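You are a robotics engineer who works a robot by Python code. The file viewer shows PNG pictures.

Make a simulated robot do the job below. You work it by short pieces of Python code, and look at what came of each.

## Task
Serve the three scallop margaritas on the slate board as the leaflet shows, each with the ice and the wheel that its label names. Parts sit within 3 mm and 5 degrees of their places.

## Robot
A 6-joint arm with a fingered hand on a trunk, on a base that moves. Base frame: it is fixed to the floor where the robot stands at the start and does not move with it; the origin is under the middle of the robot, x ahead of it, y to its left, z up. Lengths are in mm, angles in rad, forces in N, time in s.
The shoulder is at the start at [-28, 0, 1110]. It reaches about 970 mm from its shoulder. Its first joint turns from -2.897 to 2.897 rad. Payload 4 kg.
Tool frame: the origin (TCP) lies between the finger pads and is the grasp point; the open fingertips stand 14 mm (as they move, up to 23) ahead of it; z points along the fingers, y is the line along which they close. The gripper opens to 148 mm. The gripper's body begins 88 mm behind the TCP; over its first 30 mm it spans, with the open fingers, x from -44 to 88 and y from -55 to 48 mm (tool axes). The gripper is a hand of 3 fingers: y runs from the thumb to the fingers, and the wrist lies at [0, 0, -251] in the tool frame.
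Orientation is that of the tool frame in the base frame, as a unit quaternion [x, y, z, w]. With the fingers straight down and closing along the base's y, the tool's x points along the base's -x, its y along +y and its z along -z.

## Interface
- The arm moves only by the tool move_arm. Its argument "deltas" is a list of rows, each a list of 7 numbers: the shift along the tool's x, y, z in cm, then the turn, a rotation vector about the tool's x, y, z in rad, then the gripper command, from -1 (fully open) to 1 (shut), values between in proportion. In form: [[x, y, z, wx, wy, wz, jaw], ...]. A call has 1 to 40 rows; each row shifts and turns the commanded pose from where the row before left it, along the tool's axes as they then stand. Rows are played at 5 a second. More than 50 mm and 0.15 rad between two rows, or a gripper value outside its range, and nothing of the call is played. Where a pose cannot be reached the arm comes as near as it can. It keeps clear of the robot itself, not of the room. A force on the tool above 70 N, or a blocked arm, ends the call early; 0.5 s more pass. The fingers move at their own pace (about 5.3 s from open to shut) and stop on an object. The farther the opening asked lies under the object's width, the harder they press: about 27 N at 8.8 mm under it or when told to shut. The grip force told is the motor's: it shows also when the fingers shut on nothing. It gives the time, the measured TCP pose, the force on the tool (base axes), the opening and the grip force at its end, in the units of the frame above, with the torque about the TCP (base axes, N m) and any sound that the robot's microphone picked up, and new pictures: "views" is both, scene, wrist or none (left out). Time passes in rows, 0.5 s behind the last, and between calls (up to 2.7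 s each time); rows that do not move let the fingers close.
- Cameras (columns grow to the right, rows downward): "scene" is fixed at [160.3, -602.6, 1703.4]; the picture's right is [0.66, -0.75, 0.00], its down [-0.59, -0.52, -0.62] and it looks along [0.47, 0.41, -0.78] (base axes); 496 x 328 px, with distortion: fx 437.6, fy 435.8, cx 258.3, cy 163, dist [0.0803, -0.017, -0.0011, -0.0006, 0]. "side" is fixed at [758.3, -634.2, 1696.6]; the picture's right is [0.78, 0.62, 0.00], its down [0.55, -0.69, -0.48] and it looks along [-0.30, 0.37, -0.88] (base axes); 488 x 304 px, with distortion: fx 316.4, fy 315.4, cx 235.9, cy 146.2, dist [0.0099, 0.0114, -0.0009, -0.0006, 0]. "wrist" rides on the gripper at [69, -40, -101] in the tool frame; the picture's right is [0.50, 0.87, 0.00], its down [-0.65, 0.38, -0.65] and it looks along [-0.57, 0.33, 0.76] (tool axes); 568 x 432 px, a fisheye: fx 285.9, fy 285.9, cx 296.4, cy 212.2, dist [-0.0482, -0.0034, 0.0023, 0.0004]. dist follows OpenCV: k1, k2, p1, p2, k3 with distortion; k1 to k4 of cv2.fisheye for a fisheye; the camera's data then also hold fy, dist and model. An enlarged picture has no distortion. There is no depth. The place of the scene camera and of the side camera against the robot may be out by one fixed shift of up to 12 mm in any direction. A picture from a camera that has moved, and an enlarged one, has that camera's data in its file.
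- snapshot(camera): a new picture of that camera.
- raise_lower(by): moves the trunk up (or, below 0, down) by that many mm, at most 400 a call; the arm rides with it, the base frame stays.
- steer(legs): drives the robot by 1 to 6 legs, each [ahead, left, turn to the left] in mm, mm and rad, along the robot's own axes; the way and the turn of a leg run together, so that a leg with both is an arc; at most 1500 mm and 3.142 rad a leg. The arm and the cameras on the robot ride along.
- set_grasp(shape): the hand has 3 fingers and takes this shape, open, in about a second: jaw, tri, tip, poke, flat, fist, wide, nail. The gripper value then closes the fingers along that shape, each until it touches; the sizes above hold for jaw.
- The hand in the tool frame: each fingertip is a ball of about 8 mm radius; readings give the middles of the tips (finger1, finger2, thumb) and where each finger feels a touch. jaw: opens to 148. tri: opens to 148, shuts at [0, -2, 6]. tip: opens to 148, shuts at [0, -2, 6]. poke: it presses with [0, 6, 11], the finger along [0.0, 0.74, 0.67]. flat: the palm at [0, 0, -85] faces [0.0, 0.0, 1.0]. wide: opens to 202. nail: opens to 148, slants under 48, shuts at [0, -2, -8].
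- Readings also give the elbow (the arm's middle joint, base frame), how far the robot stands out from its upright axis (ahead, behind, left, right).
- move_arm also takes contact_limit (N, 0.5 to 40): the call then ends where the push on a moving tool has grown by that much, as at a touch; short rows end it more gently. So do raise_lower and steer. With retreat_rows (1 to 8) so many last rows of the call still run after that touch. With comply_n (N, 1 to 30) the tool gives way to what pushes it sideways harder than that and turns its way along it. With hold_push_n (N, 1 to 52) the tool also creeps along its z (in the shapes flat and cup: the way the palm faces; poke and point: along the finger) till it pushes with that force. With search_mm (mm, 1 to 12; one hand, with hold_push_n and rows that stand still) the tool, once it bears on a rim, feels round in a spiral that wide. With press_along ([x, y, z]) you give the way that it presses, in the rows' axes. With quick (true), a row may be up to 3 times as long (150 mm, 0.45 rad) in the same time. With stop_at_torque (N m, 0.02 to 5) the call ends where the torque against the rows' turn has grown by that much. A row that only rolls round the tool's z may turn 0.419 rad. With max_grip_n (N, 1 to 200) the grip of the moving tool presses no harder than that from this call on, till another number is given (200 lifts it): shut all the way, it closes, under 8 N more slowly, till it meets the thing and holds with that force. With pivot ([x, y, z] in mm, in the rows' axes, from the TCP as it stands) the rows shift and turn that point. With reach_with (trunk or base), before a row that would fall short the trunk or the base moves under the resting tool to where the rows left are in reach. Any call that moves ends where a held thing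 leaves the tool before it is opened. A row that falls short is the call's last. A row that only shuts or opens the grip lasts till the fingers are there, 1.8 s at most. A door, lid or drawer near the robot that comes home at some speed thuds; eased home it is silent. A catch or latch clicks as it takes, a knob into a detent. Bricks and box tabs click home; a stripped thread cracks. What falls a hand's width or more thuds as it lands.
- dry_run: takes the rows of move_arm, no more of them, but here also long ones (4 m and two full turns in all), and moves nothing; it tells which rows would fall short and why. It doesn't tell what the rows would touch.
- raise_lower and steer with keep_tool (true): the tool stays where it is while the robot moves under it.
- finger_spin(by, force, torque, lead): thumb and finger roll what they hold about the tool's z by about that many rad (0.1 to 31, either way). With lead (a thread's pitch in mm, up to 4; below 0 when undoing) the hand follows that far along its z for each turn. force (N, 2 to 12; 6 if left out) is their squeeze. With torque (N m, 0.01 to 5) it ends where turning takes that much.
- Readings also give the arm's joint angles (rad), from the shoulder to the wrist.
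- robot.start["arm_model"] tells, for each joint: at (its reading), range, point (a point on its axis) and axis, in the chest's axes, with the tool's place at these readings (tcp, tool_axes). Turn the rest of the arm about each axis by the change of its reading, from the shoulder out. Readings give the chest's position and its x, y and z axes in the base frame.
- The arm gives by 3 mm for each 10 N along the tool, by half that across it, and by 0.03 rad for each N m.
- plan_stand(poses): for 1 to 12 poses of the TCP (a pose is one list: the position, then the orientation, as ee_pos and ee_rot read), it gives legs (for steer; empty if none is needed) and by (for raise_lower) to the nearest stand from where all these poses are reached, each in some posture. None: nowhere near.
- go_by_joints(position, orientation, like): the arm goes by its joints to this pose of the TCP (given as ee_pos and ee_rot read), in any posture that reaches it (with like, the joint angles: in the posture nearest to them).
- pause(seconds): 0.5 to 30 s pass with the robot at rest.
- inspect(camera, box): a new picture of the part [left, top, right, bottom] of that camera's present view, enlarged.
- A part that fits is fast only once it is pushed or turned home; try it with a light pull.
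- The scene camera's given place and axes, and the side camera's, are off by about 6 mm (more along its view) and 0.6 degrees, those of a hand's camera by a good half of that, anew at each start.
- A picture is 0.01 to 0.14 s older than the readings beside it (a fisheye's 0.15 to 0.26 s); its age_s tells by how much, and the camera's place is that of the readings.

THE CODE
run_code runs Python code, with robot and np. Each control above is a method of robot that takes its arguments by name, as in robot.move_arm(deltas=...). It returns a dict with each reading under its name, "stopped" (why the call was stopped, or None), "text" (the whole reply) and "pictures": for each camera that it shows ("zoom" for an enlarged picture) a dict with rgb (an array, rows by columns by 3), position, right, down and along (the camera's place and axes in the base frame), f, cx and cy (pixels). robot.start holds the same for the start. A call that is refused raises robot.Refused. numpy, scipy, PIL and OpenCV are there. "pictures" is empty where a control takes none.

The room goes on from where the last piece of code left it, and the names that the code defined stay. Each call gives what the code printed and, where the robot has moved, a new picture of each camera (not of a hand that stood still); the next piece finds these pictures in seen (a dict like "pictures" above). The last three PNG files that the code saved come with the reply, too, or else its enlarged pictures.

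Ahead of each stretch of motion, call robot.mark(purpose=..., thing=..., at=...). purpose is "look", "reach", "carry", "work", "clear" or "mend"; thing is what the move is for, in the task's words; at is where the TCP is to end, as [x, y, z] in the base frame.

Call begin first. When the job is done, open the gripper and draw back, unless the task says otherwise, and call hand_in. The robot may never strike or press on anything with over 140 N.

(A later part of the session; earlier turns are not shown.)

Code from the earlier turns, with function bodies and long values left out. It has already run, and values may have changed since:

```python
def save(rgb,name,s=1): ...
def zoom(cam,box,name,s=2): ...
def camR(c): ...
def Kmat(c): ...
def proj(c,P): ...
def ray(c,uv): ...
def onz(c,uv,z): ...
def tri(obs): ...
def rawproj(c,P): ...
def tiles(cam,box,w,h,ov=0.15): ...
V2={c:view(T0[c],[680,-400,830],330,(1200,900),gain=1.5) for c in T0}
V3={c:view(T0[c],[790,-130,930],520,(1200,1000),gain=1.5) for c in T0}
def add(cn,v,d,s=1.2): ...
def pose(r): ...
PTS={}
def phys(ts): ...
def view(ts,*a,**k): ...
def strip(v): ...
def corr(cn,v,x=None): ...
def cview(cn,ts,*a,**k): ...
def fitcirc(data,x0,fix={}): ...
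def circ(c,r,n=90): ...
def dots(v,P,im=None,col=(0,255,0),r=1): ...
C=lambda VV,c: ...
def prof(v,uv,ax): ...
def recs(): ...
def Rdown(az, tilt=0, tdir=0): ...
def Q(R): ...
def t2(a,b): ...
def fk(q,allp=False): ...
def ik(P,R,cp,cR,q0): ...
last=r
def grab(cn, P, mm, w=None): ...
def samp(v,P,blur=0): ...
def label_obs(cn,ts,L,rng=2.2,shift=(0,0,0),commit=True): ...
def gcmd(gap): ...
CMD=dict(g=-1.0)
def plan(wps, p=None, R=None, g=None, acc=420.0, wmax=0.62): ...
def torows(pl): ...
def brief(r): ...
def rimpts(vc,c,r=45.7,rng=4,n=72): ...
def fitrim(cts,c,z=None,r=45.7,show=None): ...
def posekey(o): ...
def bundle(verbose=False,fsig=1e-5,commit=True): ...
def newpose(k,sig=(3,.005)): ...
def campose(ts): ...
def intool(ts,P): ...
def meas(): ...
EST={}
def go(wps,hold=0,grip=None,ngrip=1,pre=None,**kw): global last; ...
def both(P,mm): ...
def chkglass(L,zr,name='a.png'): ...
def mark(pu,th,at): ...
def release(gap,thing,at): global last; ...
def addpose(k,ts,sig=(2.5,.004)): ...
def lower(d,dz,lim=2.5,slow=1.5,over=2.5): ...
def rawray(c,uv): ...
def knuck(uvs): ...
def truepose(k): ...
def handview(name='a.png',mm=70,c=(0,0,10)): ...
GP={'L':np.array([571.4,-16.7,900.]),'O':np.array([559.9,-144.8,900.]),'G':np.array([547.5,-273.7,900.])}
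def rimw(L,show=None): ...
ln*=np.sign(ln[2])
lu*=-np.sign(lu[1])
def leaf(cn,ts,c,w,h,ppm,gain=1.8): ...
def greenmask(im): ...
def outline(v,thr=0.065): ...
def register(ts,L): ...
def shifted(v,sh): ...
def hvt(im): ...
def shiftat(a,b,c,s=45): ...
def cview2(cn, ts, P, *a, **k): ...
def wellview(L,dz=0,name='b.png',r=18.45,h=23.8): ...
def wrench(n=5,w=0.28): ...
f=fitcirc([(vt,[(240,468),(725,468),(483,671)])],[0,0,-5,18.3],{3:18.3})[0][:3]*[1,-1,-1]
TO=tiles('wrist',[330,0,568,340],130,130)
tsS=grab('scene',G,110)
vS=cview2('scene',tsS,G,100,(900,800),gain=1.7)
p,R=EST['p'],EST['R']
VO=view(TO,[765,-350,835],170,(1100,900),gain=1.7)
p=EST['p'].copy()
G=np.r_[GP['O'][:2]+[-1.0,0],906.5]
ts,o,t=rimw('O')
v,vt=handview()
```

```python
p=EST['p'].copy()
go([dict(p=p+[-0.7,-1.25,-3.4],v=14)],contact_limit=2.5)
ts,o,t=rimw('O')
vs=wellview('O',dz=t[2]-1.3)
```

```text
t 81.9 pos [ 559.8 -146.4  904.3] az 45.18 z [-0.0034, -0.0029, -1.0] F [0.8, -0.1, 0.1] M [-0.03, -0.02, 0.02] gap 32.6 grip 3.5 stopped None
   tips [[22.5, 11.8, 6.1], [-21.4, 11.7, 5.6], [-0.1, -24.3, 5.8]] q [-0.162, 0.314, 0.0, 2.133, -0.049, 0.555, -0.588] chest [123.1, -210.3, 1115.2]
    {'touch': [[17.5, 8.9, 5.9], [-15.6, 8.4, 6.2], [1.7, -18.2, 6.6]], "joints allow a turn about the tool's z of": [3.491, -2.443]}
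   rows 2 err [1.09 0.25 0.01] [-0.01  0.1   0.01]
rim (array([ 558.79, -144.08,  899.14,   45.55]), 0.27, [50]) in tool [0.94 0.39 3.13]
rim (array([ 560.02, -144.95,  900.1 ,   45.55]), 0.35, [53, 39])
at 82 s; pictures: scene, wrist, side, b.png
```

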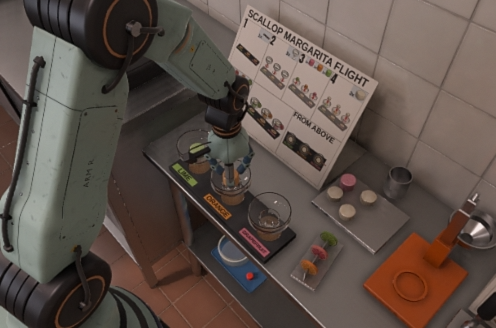

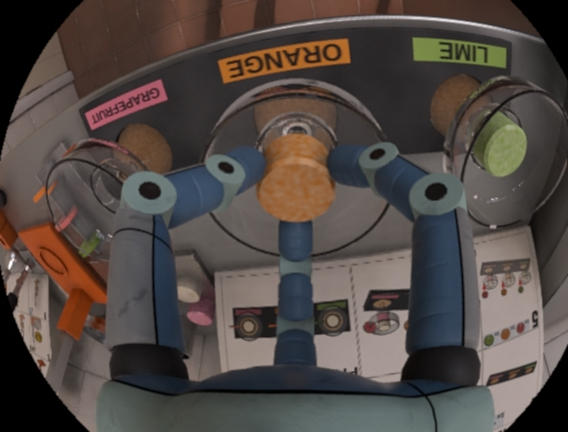

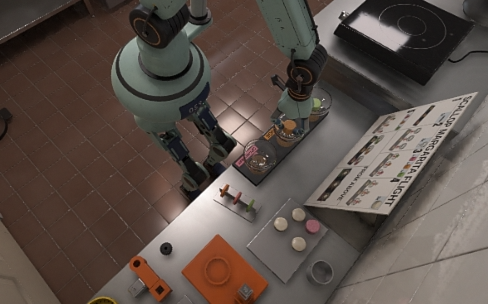

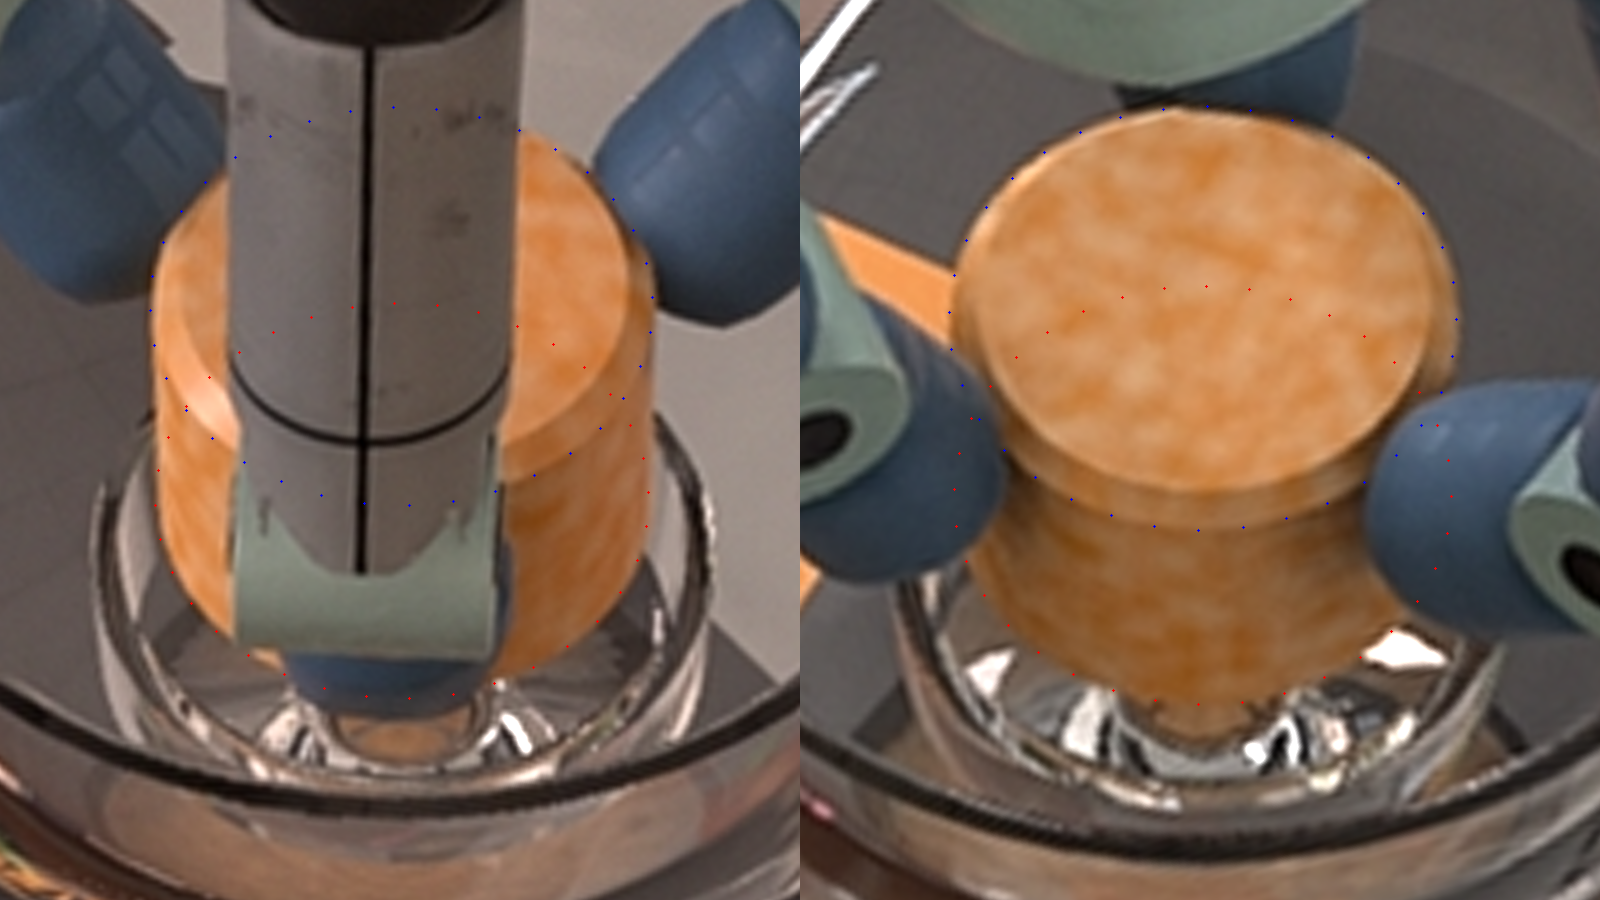

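```python
release(41,"orange ice",EST['p'])
vs=wellview('O',dz=-15)
add('wrist',VO,dict(PBR=(145,464),IP=(520,380)),3);bundle()
E1=tri([(C(V3,'scene'),(1121,318)),(C(V3,'side'),(909,684))]);E0=tri([(C(V2,'scene'),(346,256)),(C(V2,'side'),(896,174)),(C(V2,'wrist'),(242,441))]);print(E0,E1,PTS['IP'])
E0,E1=E0[0],E1[0];ed=(E1-E0)/np.linalg.norm(E1-E0)
LPTS=np.array([E0+ed*s-lu*u-ln*w for s in np.arange(0,305,2.) for u in (0,2,4,7,10,14,18,24,30,40,50,60,80) for w in (0,4)])
def segd(P,a,b):
    a=np.array(a,float);b=np.array(b,float);t=np.clip((P-a)@(b-a)/((b-a)@(b-a)),0,1);return np.linalg.norm(P-a-t[:,None]*(b-a),axis=1)
def clear(P,p,R,gap):
    q=(P-p)@R;r=gap/2+8;k2=np.interp(r,[14,23,34.7,54.7],[26,34,43.6,58.3]);k1=np.interp(r,[14,23,34.7,54.7],[47,53,60,67.5]);o={}
    for n,a in (('f1',30),('f2',150),('th',270)):
        u=np.array([np.cos(np.radians(a)),np.sin(np.radians(a)),0]);z=np.array([0,0,1.])
        o[n]=min((segd(q,r*u+6*z,k2*u-15*z)-9.5).min(),(segd(q,k1*u-44*z,k2*u-15*z)-11).min(),(segd(q,k1*u-44*z,35*u-88*z)-12).min())
        o[n+'L']=(segd(q,r*u-8*z,(r+22)*u-8*z)-8).min()
    d=np.abs(q-[0,0,-110.5])-[44,48,25.5];o['box']=(np.linalg.norm(np.maximum(d,0),axis=1)+np.minimum(d.max(1),0)).min()
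    d=np.c_[np.hypot(q[:,0],q[:,1])-48,np.abs(q[:,2]+110.5)-25.5];o['cyl']=(np.linalg.norm(np.maximum(d,0),axis=1)+np.minimum(d.max(1),0)).min()
    o['wrist']=(segd(q,[0,0,-190],[0,0,-251])-55).min();o['cam']=(np.linalg.norm(q-[69,-40,-105],axis=1)-25).min()
    return {k:round(float(v_),1) for k,v_ in o.items()}
for az,tl,td in [(85,0,0),(85,4,-110),(85,6,-110),(85,8,-110),(85,6,-135),(92,6,-110),(100,6,-110),(75,6,-110)]:
    print(az,tl,td,clear(LPTS,np.r_[PTS['IP'][:2],841],Rdown(az,tl,td),46))
```

```text
t 82.9 pos [ 559.8 -146.3  904.5] az 45.18 z [-0.0034, -0.0029, -1.0] F [0.2, 0.9, -0.8] M [-0.01, 0.0, 0.02] gap 39.7 grip 0.1 stopped None
   tips [[25.3, 14.0, 6.2], [-23.9, 14.1, 5.7], [-0.1, -27.7, 6.1]] q [-0.162, 0.312, 0.0, 2.133, -0.049, 0.555, -0.588] chest [123.1, -210.3, 1115.2]
    {'mean force': [-0.11, -0.03, -0.29], "joints allow a turn about the tool's z of": [3.491, -2.443]}
rim (array([ 560.01, -144.89,  900.1 ,   45.55]), 0.42, [52, 41])
cost 47.1 n 374 F [ 0.  0. -0.] len 358.4532209975501 259.5253888013416
scene [-4.4 10.   5.5] [ 0.43 -0.59 -0.38] sd [2.6 2.6 2.3]
side [-8.3 -3.9 15.8] [-0.   -0.01 -0.03] sd [2.4 1.8 2.1]
wrist [0.8 0.8 0. ] [-0.03  0.17 -0.04] sd [0.6 0.6 0.6]
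 pose s0 [ 2.19 -1.24 -1.57] [-0.03  0.03  0.03]
 pose s1 [1.59 1.14 0.15] [-0.06  0.19  0.1 ]
 pose A [ 0.54 -0.45  0.24] [ 0.01 -0.04  0.07]
 pose B [-0.94 -0.66 -0.35] [ 0.1  -0.02  0.  ]
 pose C [ 0.39  0.13 -0.59] [-0.01 -0.02 -0.12]
 pose D [-0.45 -1.14  0.16] [-0.01  0.02 -0.02]
 pose E [ 0.  0. -0.] [0. 0. 0.]
 pose F [ 0.77  0.47 -0.34] [0.01 0.01 0.12]
 pose G [-0. -0.  0.] [-0.  0.  0.]
 pose H [-0.79  0.61  0.3 ] [ 0.    0.04 -0.1 ]
 pose O [0.78 0.98 1.02] [ 0.05 -0.01 -0.06]
SBL [612.8  28.7 818.6] [0.8 0.8 0.8]
SBR [ 579.7 -328.1  818.6] [0.8 0.8 0.9]
IG [ 690.9 -438.9  839.3] [0.9 0.9 0.9]
(array([ 719.58, -288.35,  805.41]), [0.5259077001675918, 0.23002512017656615, 0.7001837961699378]) (array([ 868.47, -301.42, 1063.11]), [0.06142760844036013, 0.061427608440303004]) [ 771.73 -333.74  839.29]
85 0 0 {'f1': 10.7, 'f1L': 11.1, 'f2': 12.7, 'f2L': 44.2, 'th': 64.9, 'thL': 67.1, 'box': -7.4, 'cyl': -4.0, 'wrist': 21.5, 'cam': 89.9}
85 4 -110 {'f1': 11.9, 'f1L': 11.9, 'f2': 17.6, 'f2L': 43.7, 'th': 68.0, 'thL': 67.9, 'box': -1.3, 'cyl': 1.7, 'wrist': 31.1, 'cam': 94.6}
85 6 -110 {'f1': 12.5, 'f1L': 12.3, 'f2': 19.9, 'f2L': 43.5, 'th': 68.0, 'thL': 68.2, 'box': 1.6, 'cyl': 4.9, 'wrist': 36.1, 'cam': 96.8}
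85 8 -110 {'f1': 13.1, 'f1L': 12.7, 'f2': 22.1, 'f2L': 43.3, 'th': 67.9, 'thL': 68.5, 'box': 4.6, 'cyl': 8.2, 'wrist': 41.2, 'cam': 99.0}
85 6 -135 {'f1': 12.0, 'f1L': 11.6, 'f2': 17.1, 'f2L': 42.8, 'th': 68.1, 'thL': 67.9, 'box': -0.3, 'cyl': 4.6, 'wrist': 38.8, 'cam': 96.9}
92 6 -110 {'f1': 17.2, 'f1L': 17.8, 'f2': 15.2, 'f2L': 40.2, 'th': 69.1, 'thL': 69.0, 'box': -1.7, 'cyl': 4.9, 'wrist': 36.1, 'cam': 99.8}
100 6 -110 {'f1': 22.4, 'f1L': 23.8, 'f2': 9.8, 'f2L': 36.5, 'th': 70.1, 'thL': 69.6, 'box': -5.8, 'cyl': 4.9, 'wrist': 36.1, 'cam': 102.8}
75 6 -110 {'f1': 6.0, 'f1L': 4.3, 'f2': 26.4, 'f2L': 47.9, 'th': 65.8, 'thL': 66.4, 'box': 4.0, 'cyl': 4.9, 'wrist': 36.1, 'cam': 91.9}
at 83 s; pictures: scene, wrist, side, b.png
```

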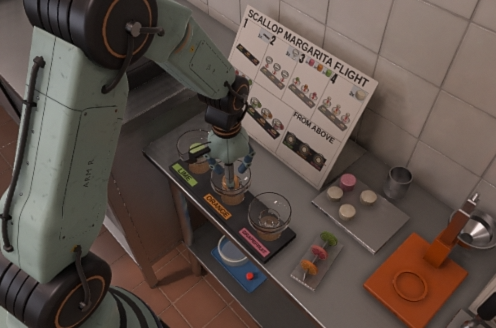

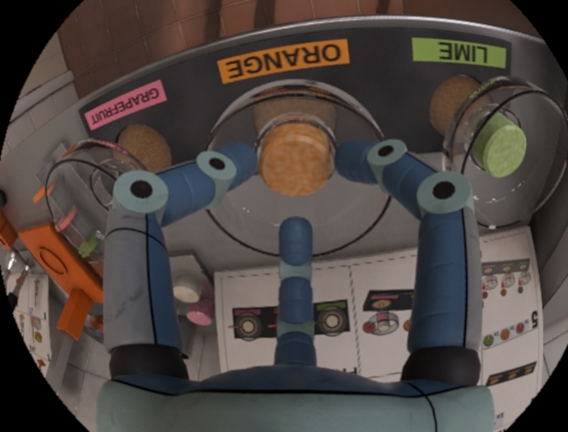

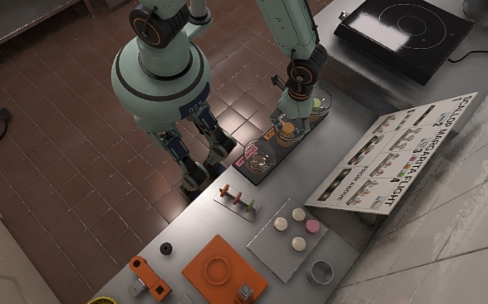

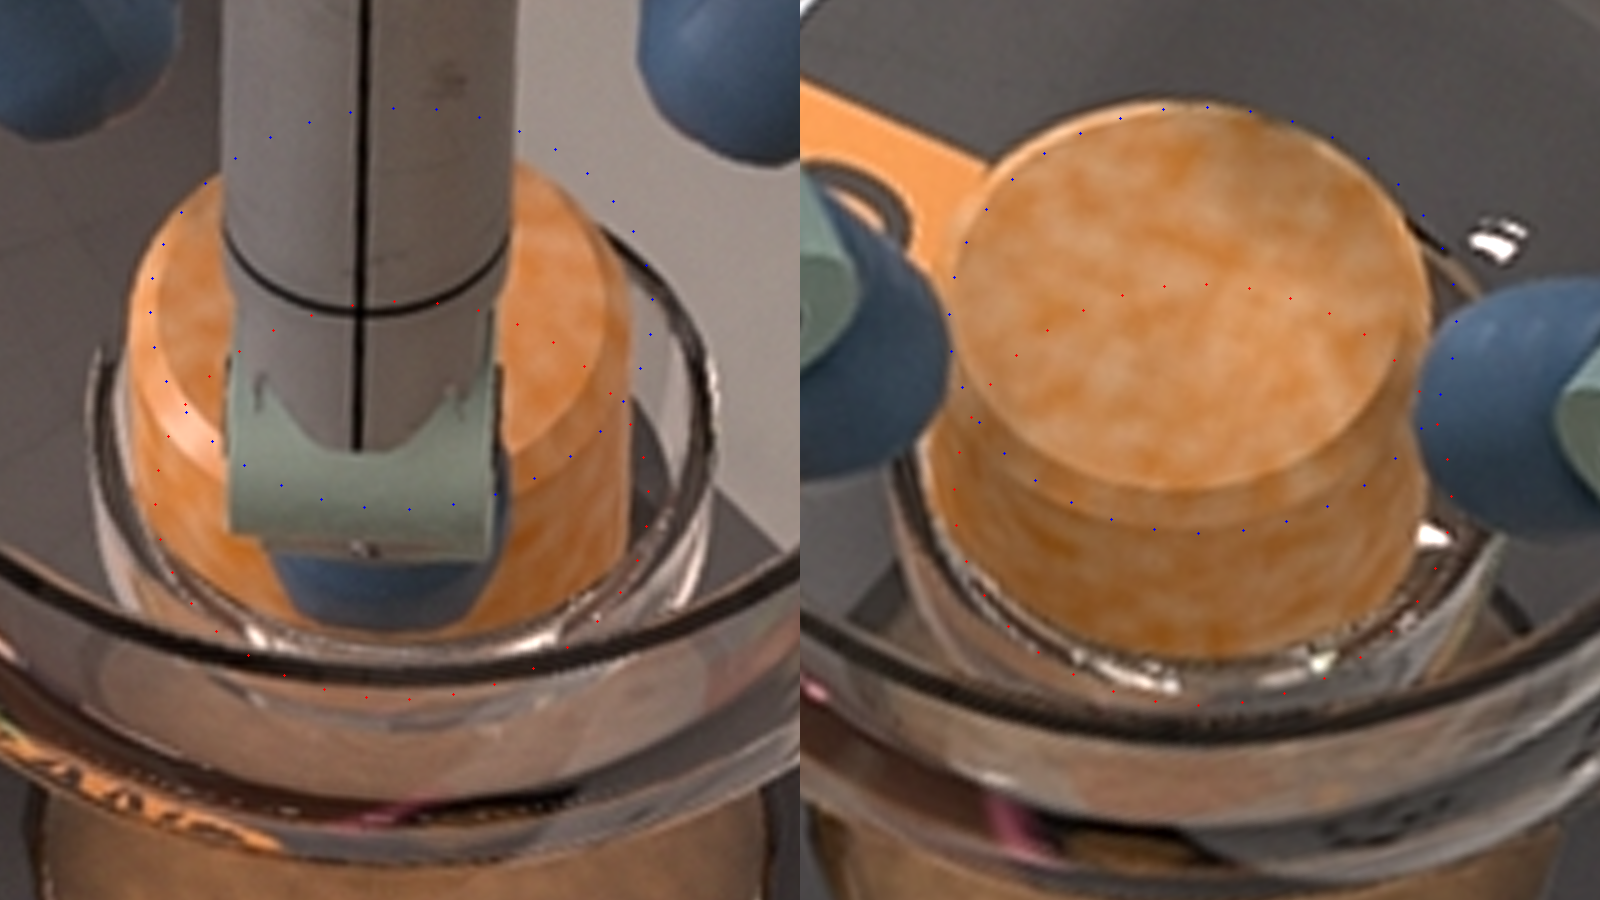

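```python
p=EST['p'].copy();Rp_=Rdown(82,6,-102)
G=np.r_[PTS['IP'][:2]+[-0.3,-1.2],840.6]
wp=[dict(p=[p[0],p[1],945],v=140,b=24),dict(p=[690,-320,935],R=Rdown(75,4,-102),g=gcmd(47),v=220,b=50),dict(p=G+[-8,-12,62],R=Rp_,v=160,b=26),dict(p=G+[-0.5,-4,14],v=80)]
pl=plan(wp,EST['p'],EST['R']);cl=[clear(LPTS,x,R_,47) for x,R_ in zip(pl[0],pl[1])];mins={k:min(c[k] for c in cl) for k in cl[0]};print(mins,clear(LPTS,G,Rp_,47))
assert min(mins.values())>4
mark("reach","grapefruit ice",G)
go(wp)
v,vt=handview(c=(0,0,20))
def ringpred(v,p,R,P,r=18.3):
    # draw where a level circle at P (arm coordinates) should appear if the tool is at p,R
    pc,Rc=campose(dict(position=v['position0'],right=v['Rp'][:,0],down=v['Rp'][:,1],along=v['Rp'][:,2])) if 'position0' in v else (None,None)
def tl(P): return ((np.atleast_2d(P)-EST['p'])@EST['R'])*[1,-1,-1]
save(dots(vt,tl(circ(np.r_[G[:2],837.3],18.3,36))),'a.png')
tsd=grab('side',[790,-320,920],200);save(cview2('side',tsd,[790,-320,920],200,(900,900),gain=1.6)['rgb'],'b.png')
```

```text
{'f1': 17.9, 'f1L': 18.5, 'f2': 18.2, 'f2L': 18.3, 'th': 70.4, 'thL': 71.6, 'box': 8.3, 'cyl': 12.4, 'wrist': 43.5, 'cam': 103.8} {'f1': 11.6, 'f1L': 11.1, 'f2': 23.6, 'f2L': 46.0, 'th': 69.0, 'thL': 69.4, 'box': 3.8, 'cyl': 5.9, 'wrist': 35.5, 'cam': 95.9}
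t 86.2 pos [ 771.7 -340.3  855.9] az 81.87 z [0.0232, 0.1005, -0.9947] F [0.5, -1.1, 0.0] M [-0.02, -0.02, -0.01] gap 44.8 grip 0.0 stopped None
   tips [[27.2, 16.7, 6.2], [-26.9, 16.3, 6.2], [0.5, -31.8, 5.6]] q [0.251, 0.85, 0.0, 1.229, 0.176, 0.932, -1.784] chest [123.2, -210.3, 1115.2]
    {"joints allow a turn about the tool's z of": [4.712, -1.222]}
   rows 15 err [ 0.44 -0.86  1.4 ] [-0.03 -0.08 -0.23]
at 86 s; pictures: scene, wrist, side, a.png, b.png
```

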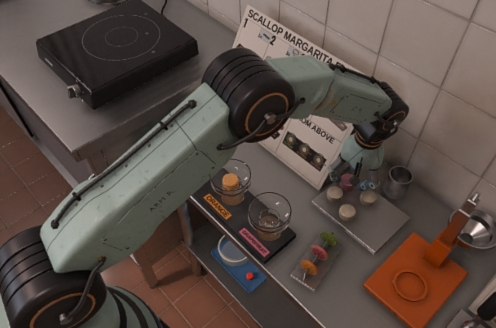

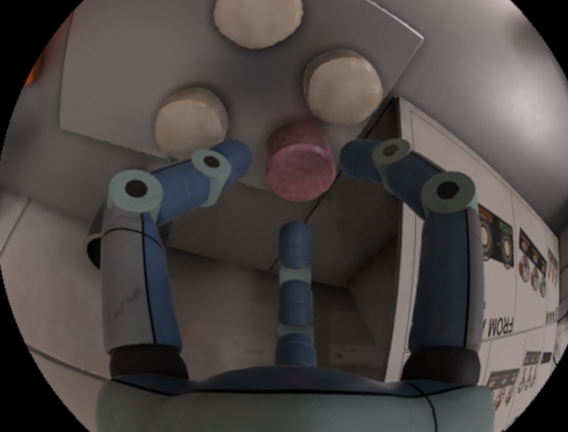

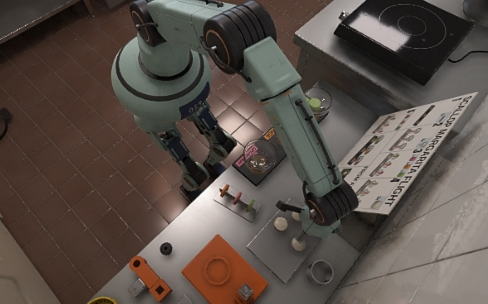

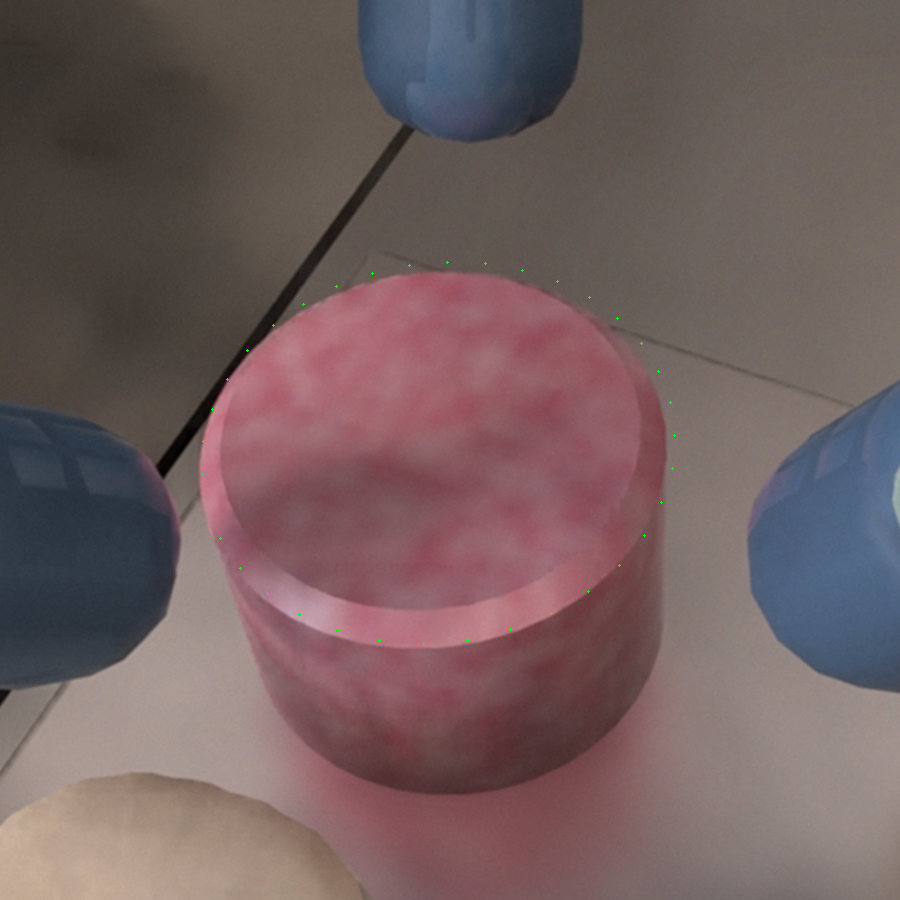

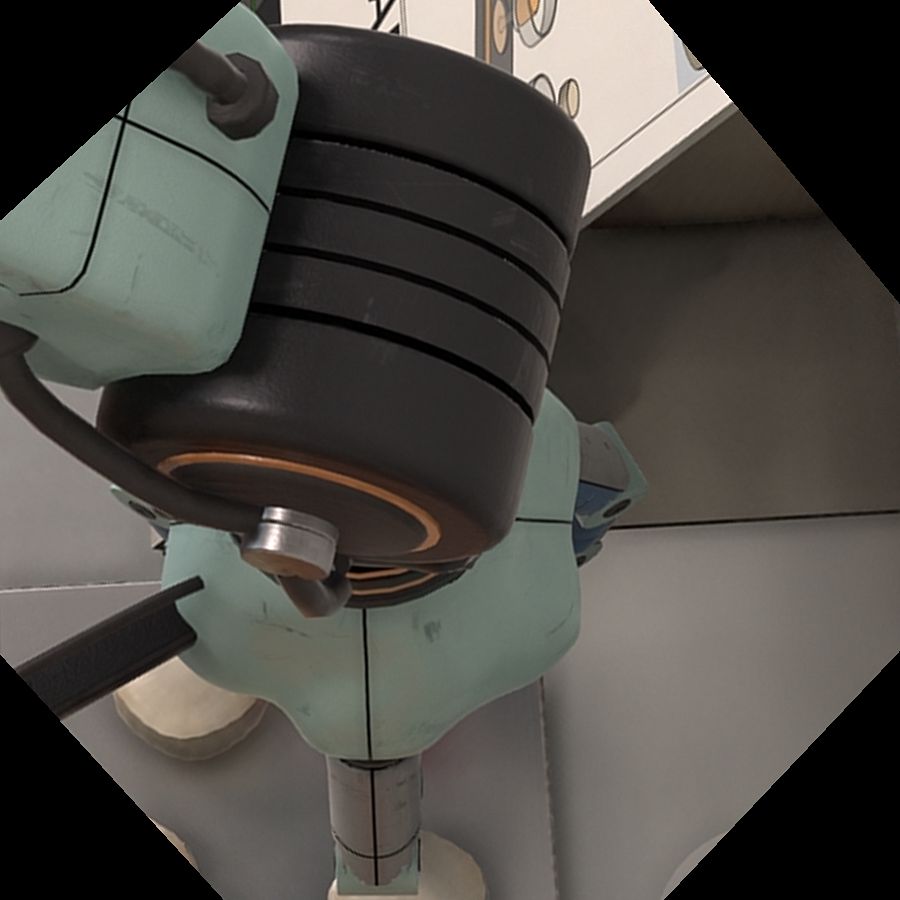

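```python
G2=G+[0.3,0.5,-1.5]
mark("reach","grapefruit ice",G2)
go([dict(p=G2,v=24)],contact_limit=3)
if not last['stopped']:
    last=robot.move_arm(deltas=[[0]*6+[1]]*2,max_grip_n=5);CMD['g']=1;brief(last)
v,vt=handview();save(dots(vt,tl(circ(EST['p']-[0,0,3.3],18.3,36))),'a.png')
TP=tiles('wrist',[130,0,440,180],130,130)
```

```text
t 87.4 pos [ 772.5 -335.2  841. ] az 81.87 z [0.0232, 0.1005, -0.9947] F [-0.2, 0.5, 0.2] M [-0.01, 0.01, 0.01] gap 44.8 grip 0.0 stopped None
   tips [[27.2, 16.7, 6.2], [-26.9, 16.3, 6.2], [0.5, -31.8, 5.6]] q [0.241, 0.873, 0.0, 1.23, 0.178, 0.906, -1.778] chest [123.1, -210.3, 1115.2]
    {"joints allow a turn about the tool's z of": [4.712, -1.222]}
   rows 4 err [0.76 0.18 1.19] [ 0.01 -0.11 -0.12]
t 88.6 pos [ 772.5 -335.4  840.8] az 81.88 z [0.0252, 0.1003, -0.9946] F [-0.2, 0.0, -0.8] M [0.0, -0.03, 0.0] gap 33.3 grip 4.4 stopped None
   tips [[20.9, 12.1, 5.0], [-19.2, 12.2, 6.0], [0.9, -25.6, 6.4]] q [0.241, 0.873, 0.0, 1.229, 0.178, 0.906, -1.778] chest [123.1, -210.3, 1115.2]
    {'mean force': [-0.07, 0.02, 0.18], 'touch': [[14.8, 8.8, 5.7], [-16.8, 8.0, 3.9], [-1.5, -19.3, 6.0]], "joints allow a turn about the tool's z of": [4.712, -1.222]}
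at 89 s; pictures: scene, wrist, side, a.png
```

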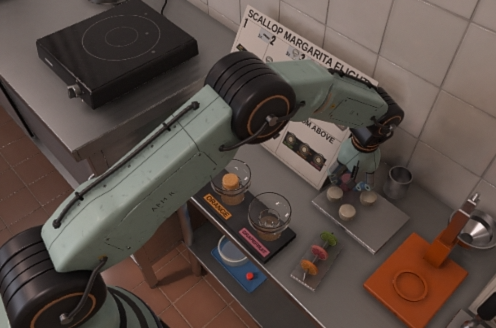

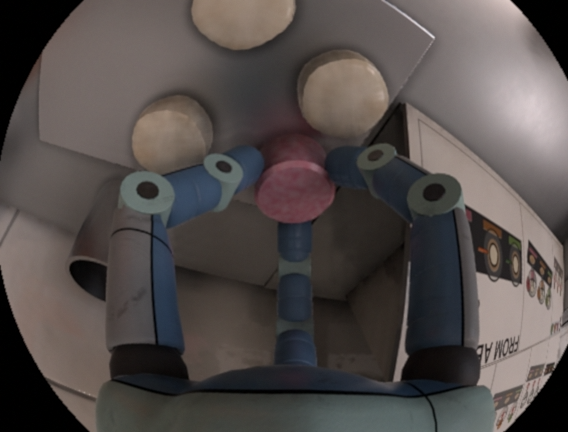

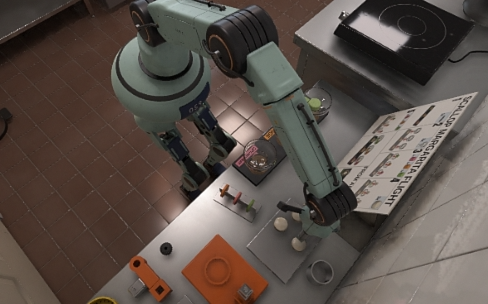

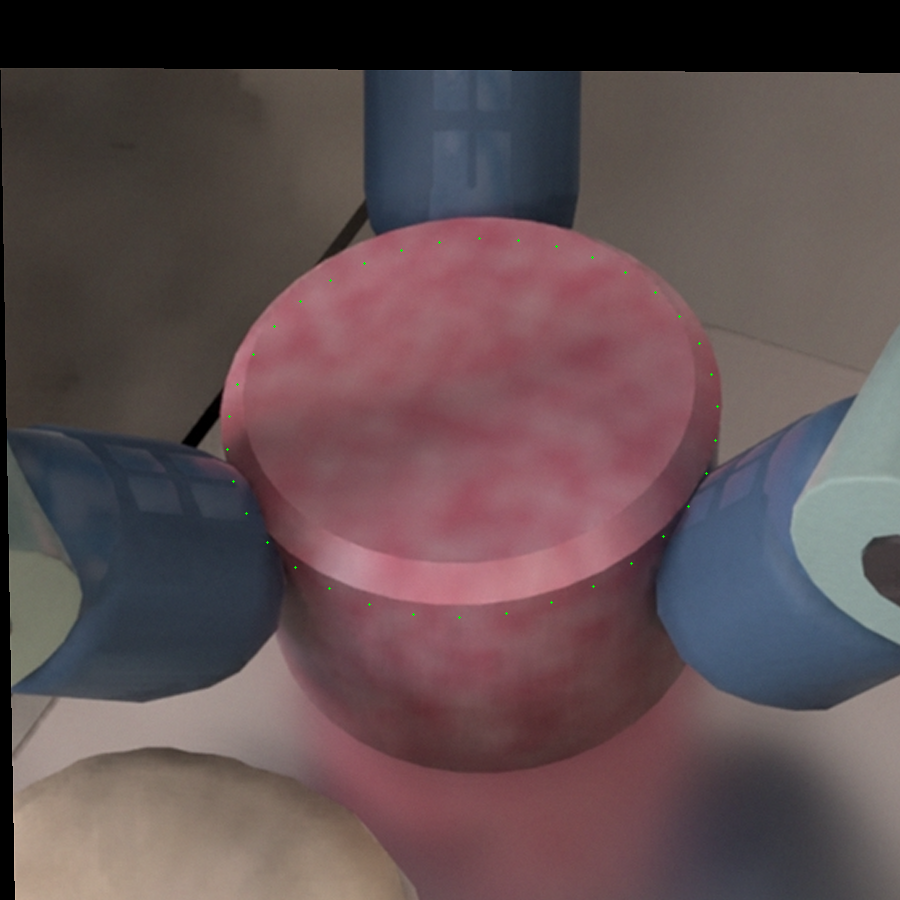

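```python
p=EST['p'].copy();R5=Rdown(82,5,-102);G=np.r_[GP['G'][:2]+[-1.0,-0.5],909.5]
mark("carry","grapefruit ice",G-[0,0,4])
go([dict(p=p+[-0.5,-3,12],v=55,b=5),dict(p=p+[-8,-14,70],v=150,b=25),dict(p=[700,-330,958],R=R5,v=190,b=35),dict(p=[G[0],G[1],960],v=200,b=26),dict(p=G,v=80)],hold=1)
ts,o,t=rimw('G')
vs=wellview('G',dz=t[2])
v,vt=handview();save(dots(vt,tl(circ(EST['p']-[0,0,1.8],18.3,36))),'a.png')
```

```text
t 91.9 pos [ 547.2 -274.7  910.5] az 82.32 z [0.0137, 0.0852, -0.9963] F [-1.3, 0.6, -0.6] M [0.02, -0.03, 0.04] gap 33.7 grip 5.0 stopped None
   tips [[20.0, 11.3, 5.7], [-21.0, 10.6, 6.2], [0.9, -25.6, 6.4]] q [0.223, 0.281, 0.0, 2.171, 0.225, 0.564, -1.848] chest [123.2, -210.3, 1115.2]
    {'touch': [[15.0, 9.1, 5.2], [-16.7, 8.3, 4.8], [-1.4, -18.8, 6.0]], "joints allow a turn about the tool's z of": [4.887, -1.047]}
   rows 16 err [0.28 0.27 1.46] [-0.03  0.25  0.25]
rim (array([ 545.79, -273.83,  898.97,   45.55]), 0.35, [51]) in tool [ 0.5  -1.81 12.34]
rim (array([ 546.97, -274.52,  900.1 ,   45.55]), 0.48, [41, 40])
at 92 s; pictures: scene, wrist, side, b.png, a.png
```

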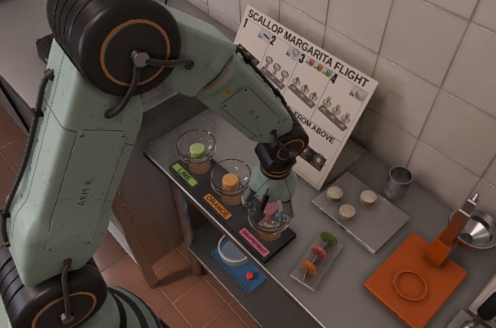

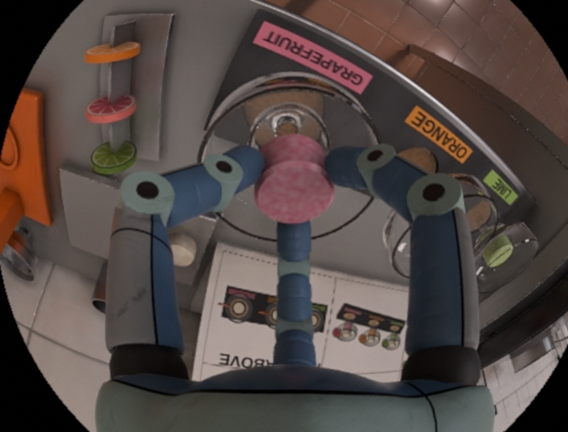

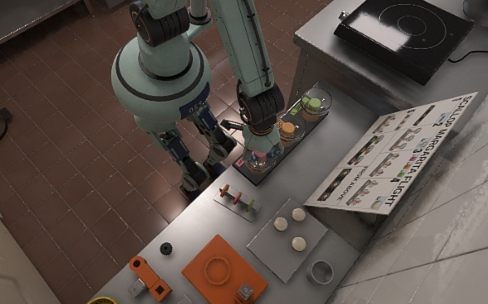

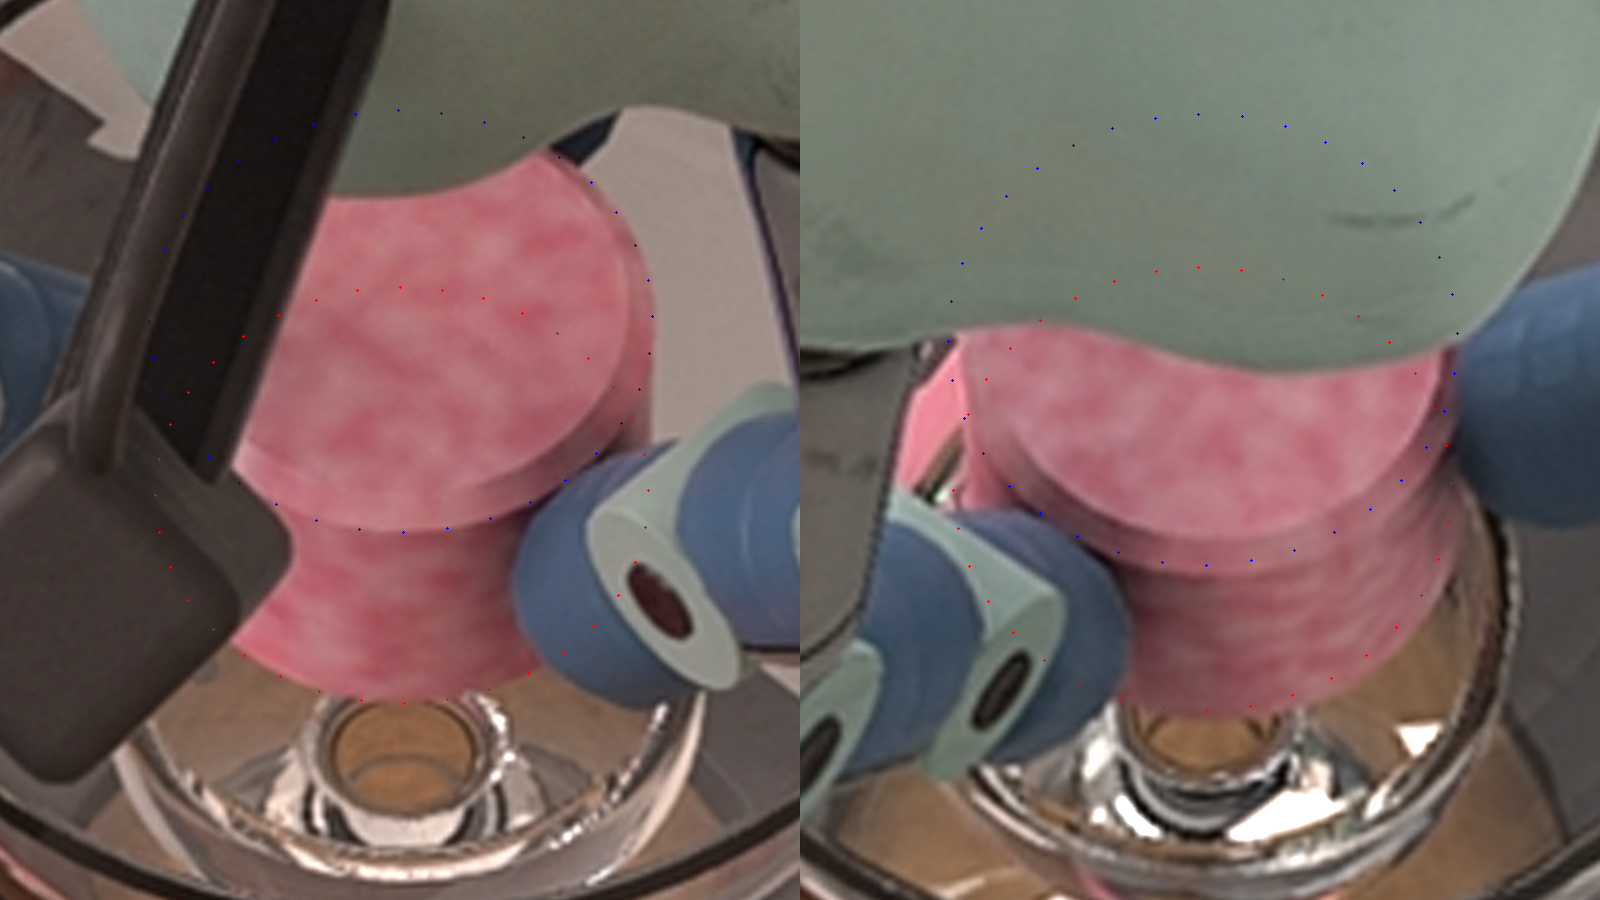

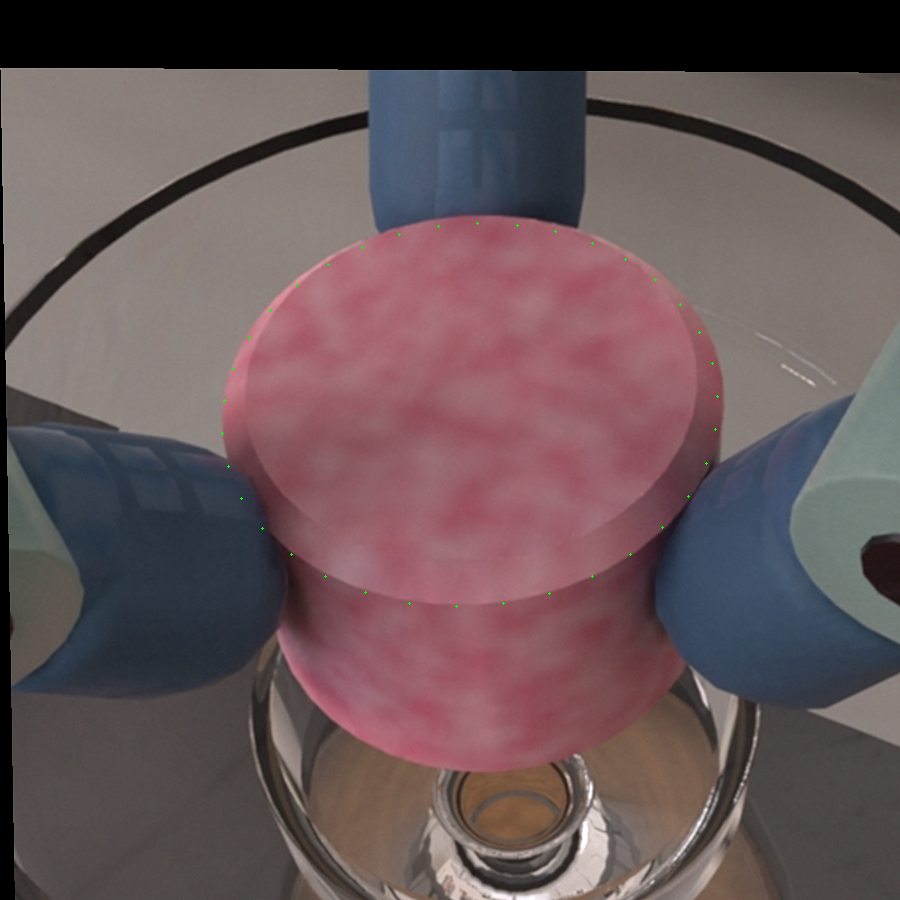

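```python
TW1=tiles('wrist',[60,0,190,190],100,100)
p=EST['p'].copy()
go([dict(p=p+[-0.8,-0.5,-4.5],v=20,b=0),dict(p=p+[-0.8,-0.5,-7.7],v=9)],contact_limit=2.5)
ts,o,t=rimw('G')
vs=wellview('G',dz=t[2])
```

```text
t 93.1 pos [ 545.7 -275.5  903.4] az 82.32 z [0.0137, 0.0852, -0.9963] F [0.8, 0.0, -0.5] M [-0.03, 0.03, 0.02] gap 33.3 grip 4.8 stopped None
   tips [[20.0, 11.3, 5.7], [-21.3, 12.0, 5.5], [0.9, -25.6, 6.4]] q [0.225, 0.297, 0.0, 2.178, 0.234, 0.541, -1.861] chest [123.2, -210.3, 1115.2]
    {'touch': [[15.2, 9.8, 5.9], [-17.5, 8.8, 6.8], [-0.8, -18.5, 6.3]], "joints allow a turn about the tool's z of": [4.887, -1.047]}
   rows 4 err [-0.44 -0.6   1.06] [0.1  0.09 0.21]
rim (array([ 545.2 , -274.7 ,  901.36,   45.55]), 0.27, [49]) in tool [-0.15  0.06  2.01]
rim (array([ 546.87, -274.46,  900.1 ,   45.55]), 0.5, [34, 37])
at 93 s; pictures: scene, wrist, side, b.png
```

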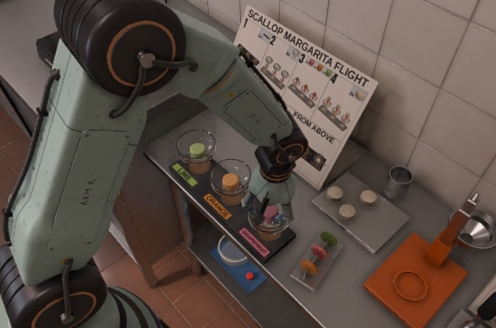

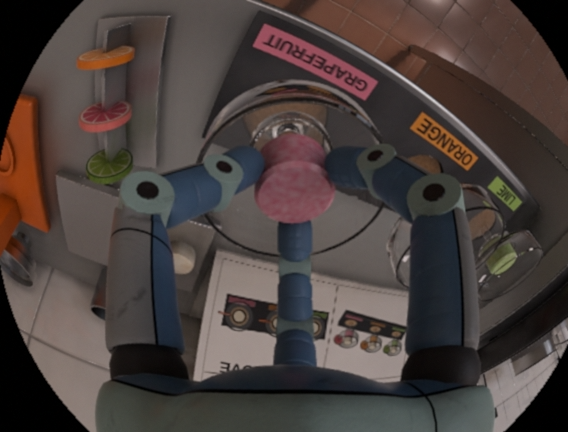

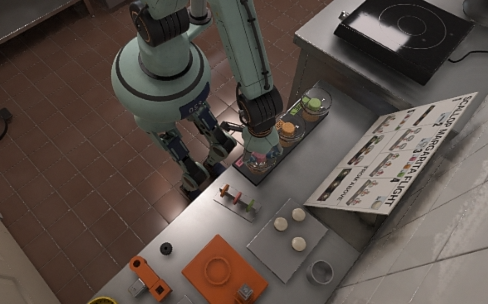

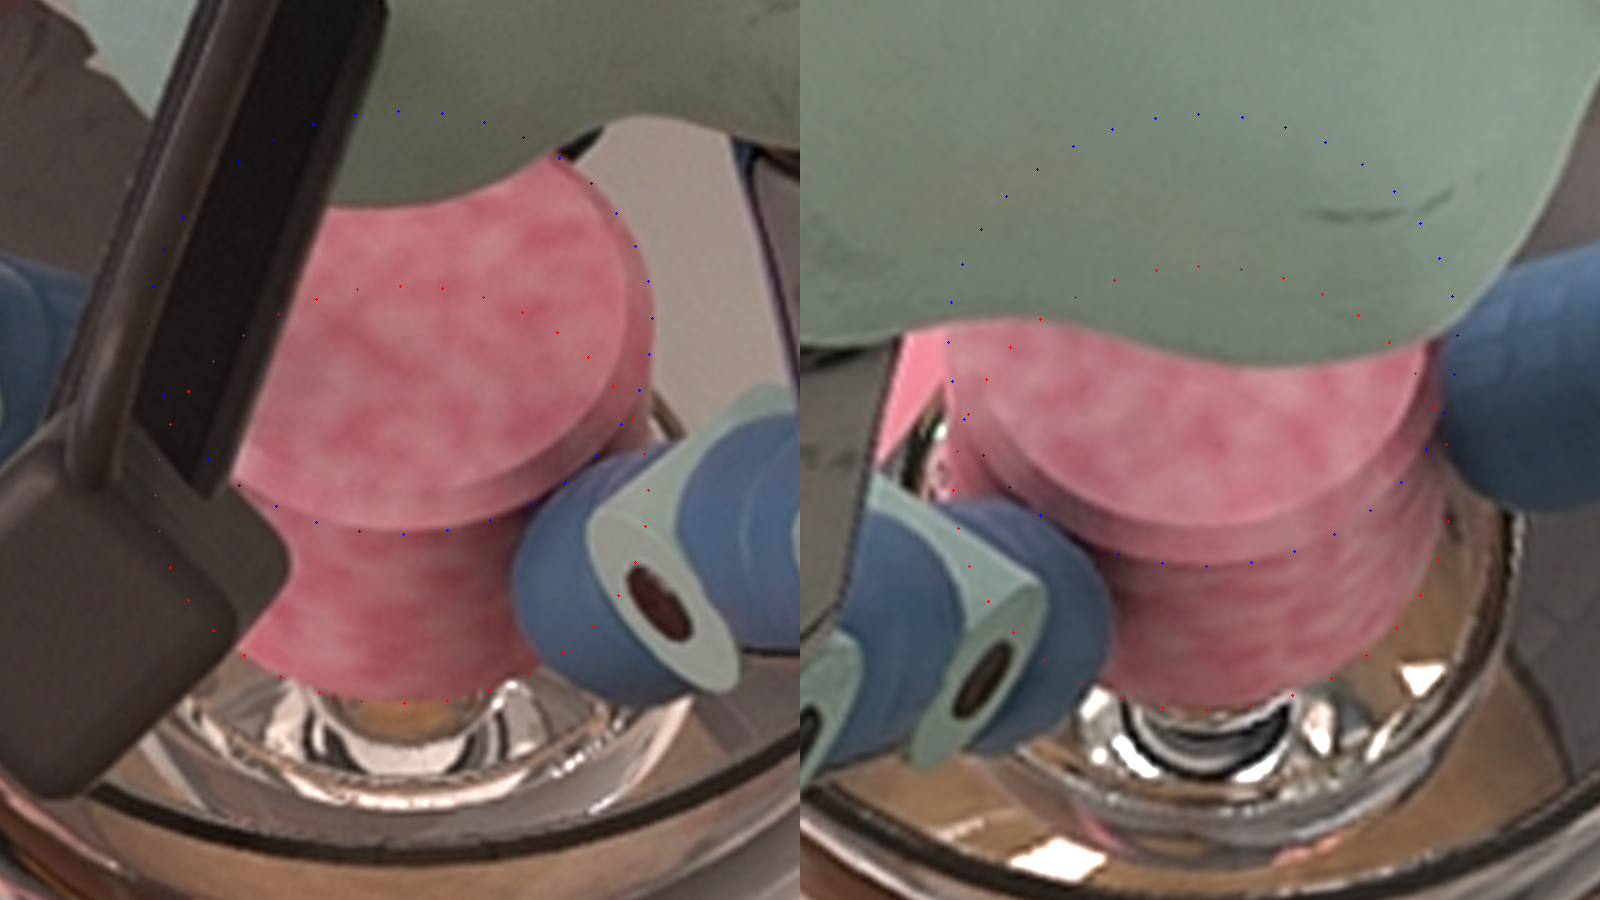

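```python
release(41,"grapefruit ice",EST['p'])
vs=wellview('G',dz=-15)
v,vt=handview(c=(0,0,20))
SC=[tri([(C(V2,'scene'),a),(C(V2,'side'),b)])[0] for a,b in [((479,232),(880,281)),((619,349),(744,427)),((750,185),(965,550))]];print(SC)
for az in (60,70,82,95,105): print(az,clear(LPTS,np.r_[SC[0][:2],830],Rdown(az),50))
VP=view(TP,[733,-368,822],170,(1100,900),gain=1.6);v_=corr('wrist',VP);im=None
for s_ in SC: im=dots(v_,circ(s_,18,30),im)
save(im,'c.png')
```

```text
t 94.1 pos [ 545.6 -275.5  903.6] az 82.32 z [0.0137, 0.0852, -0.9963] F [1.2, 0.1, 0.1] M [0.0, 0.02, 0.04] gap 40.2 grip 0.0 stopped None
   tips [[24.4, 15.9, 5.4], [-24.3, 13.8, 6.5], [0.2, -28.1, 6.7]] q [0.225, 0.297, 0.0, 2.178, 0.234, 0.541, -1.861] chest [123.1, -210.3, 1115.2]
    {'mean force': [0.21, 0.12, -0.27], "joints allow a turn about the tool's z of": [4.887, -1.047]}
rim (array([ 546.88, -274.59,  900.1 ,   45.55]), 0.52, [36, 38])
[array([ 725.45, -329.2 ,  829.55]), array([ 702.77, -381.01,  829.63]), array([ 769.71, -394.68,  829.08])]
60 {'f1': 12.4, 'f1L': 19.9, 'f2': 24.0, 'f2L': 32.7, 'th': 61.8, 'thL': 65.0, 'box': 11.0, 'cyl': 17.7, 'wrist': 52.3, 'cam': 109.2}
70 {'f1': 17.7, 'f1L': 25.0, 'f2': 15.4, 'f2L': 27.2, 'th': 63.1, 'thL': 65.7, 'box': 4.8, 'cyl': 17.7, 'wrist': 52.3, 'cam': 112.7}
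82 {'f1': 24.0, 'f1L': 31.1, 'f2': 4.9, 'f2L': 20.4, 'th': 63.7, 'thL': 65.8, 'box': 6.7, 'cyl': 17.7, 'wrist': 52.3, 'cam': 115.9}
95 {'f1': 30.8, 'f1L': 37.4, 'f2': -6.6, 'f2L': 12.3, 'th': 63.2, 'thL': 64.7, 'box': 14.2, 'cyl': 17.7, 'wrist': 52.3, 'cam': 117.8}
105 {'f1': 35.7, 'f1L': 42.1, 'f2': -11.5, 'f2L': 5.7, 'th': 61.9, 'thL': 63.2, 'box': 18.1, 'cyl': 17.7, 'wrist': 52.3, 'cam': 118.2}
at 94 s; pictures: scene, wrist, side, b.png, a.png, c.png
```

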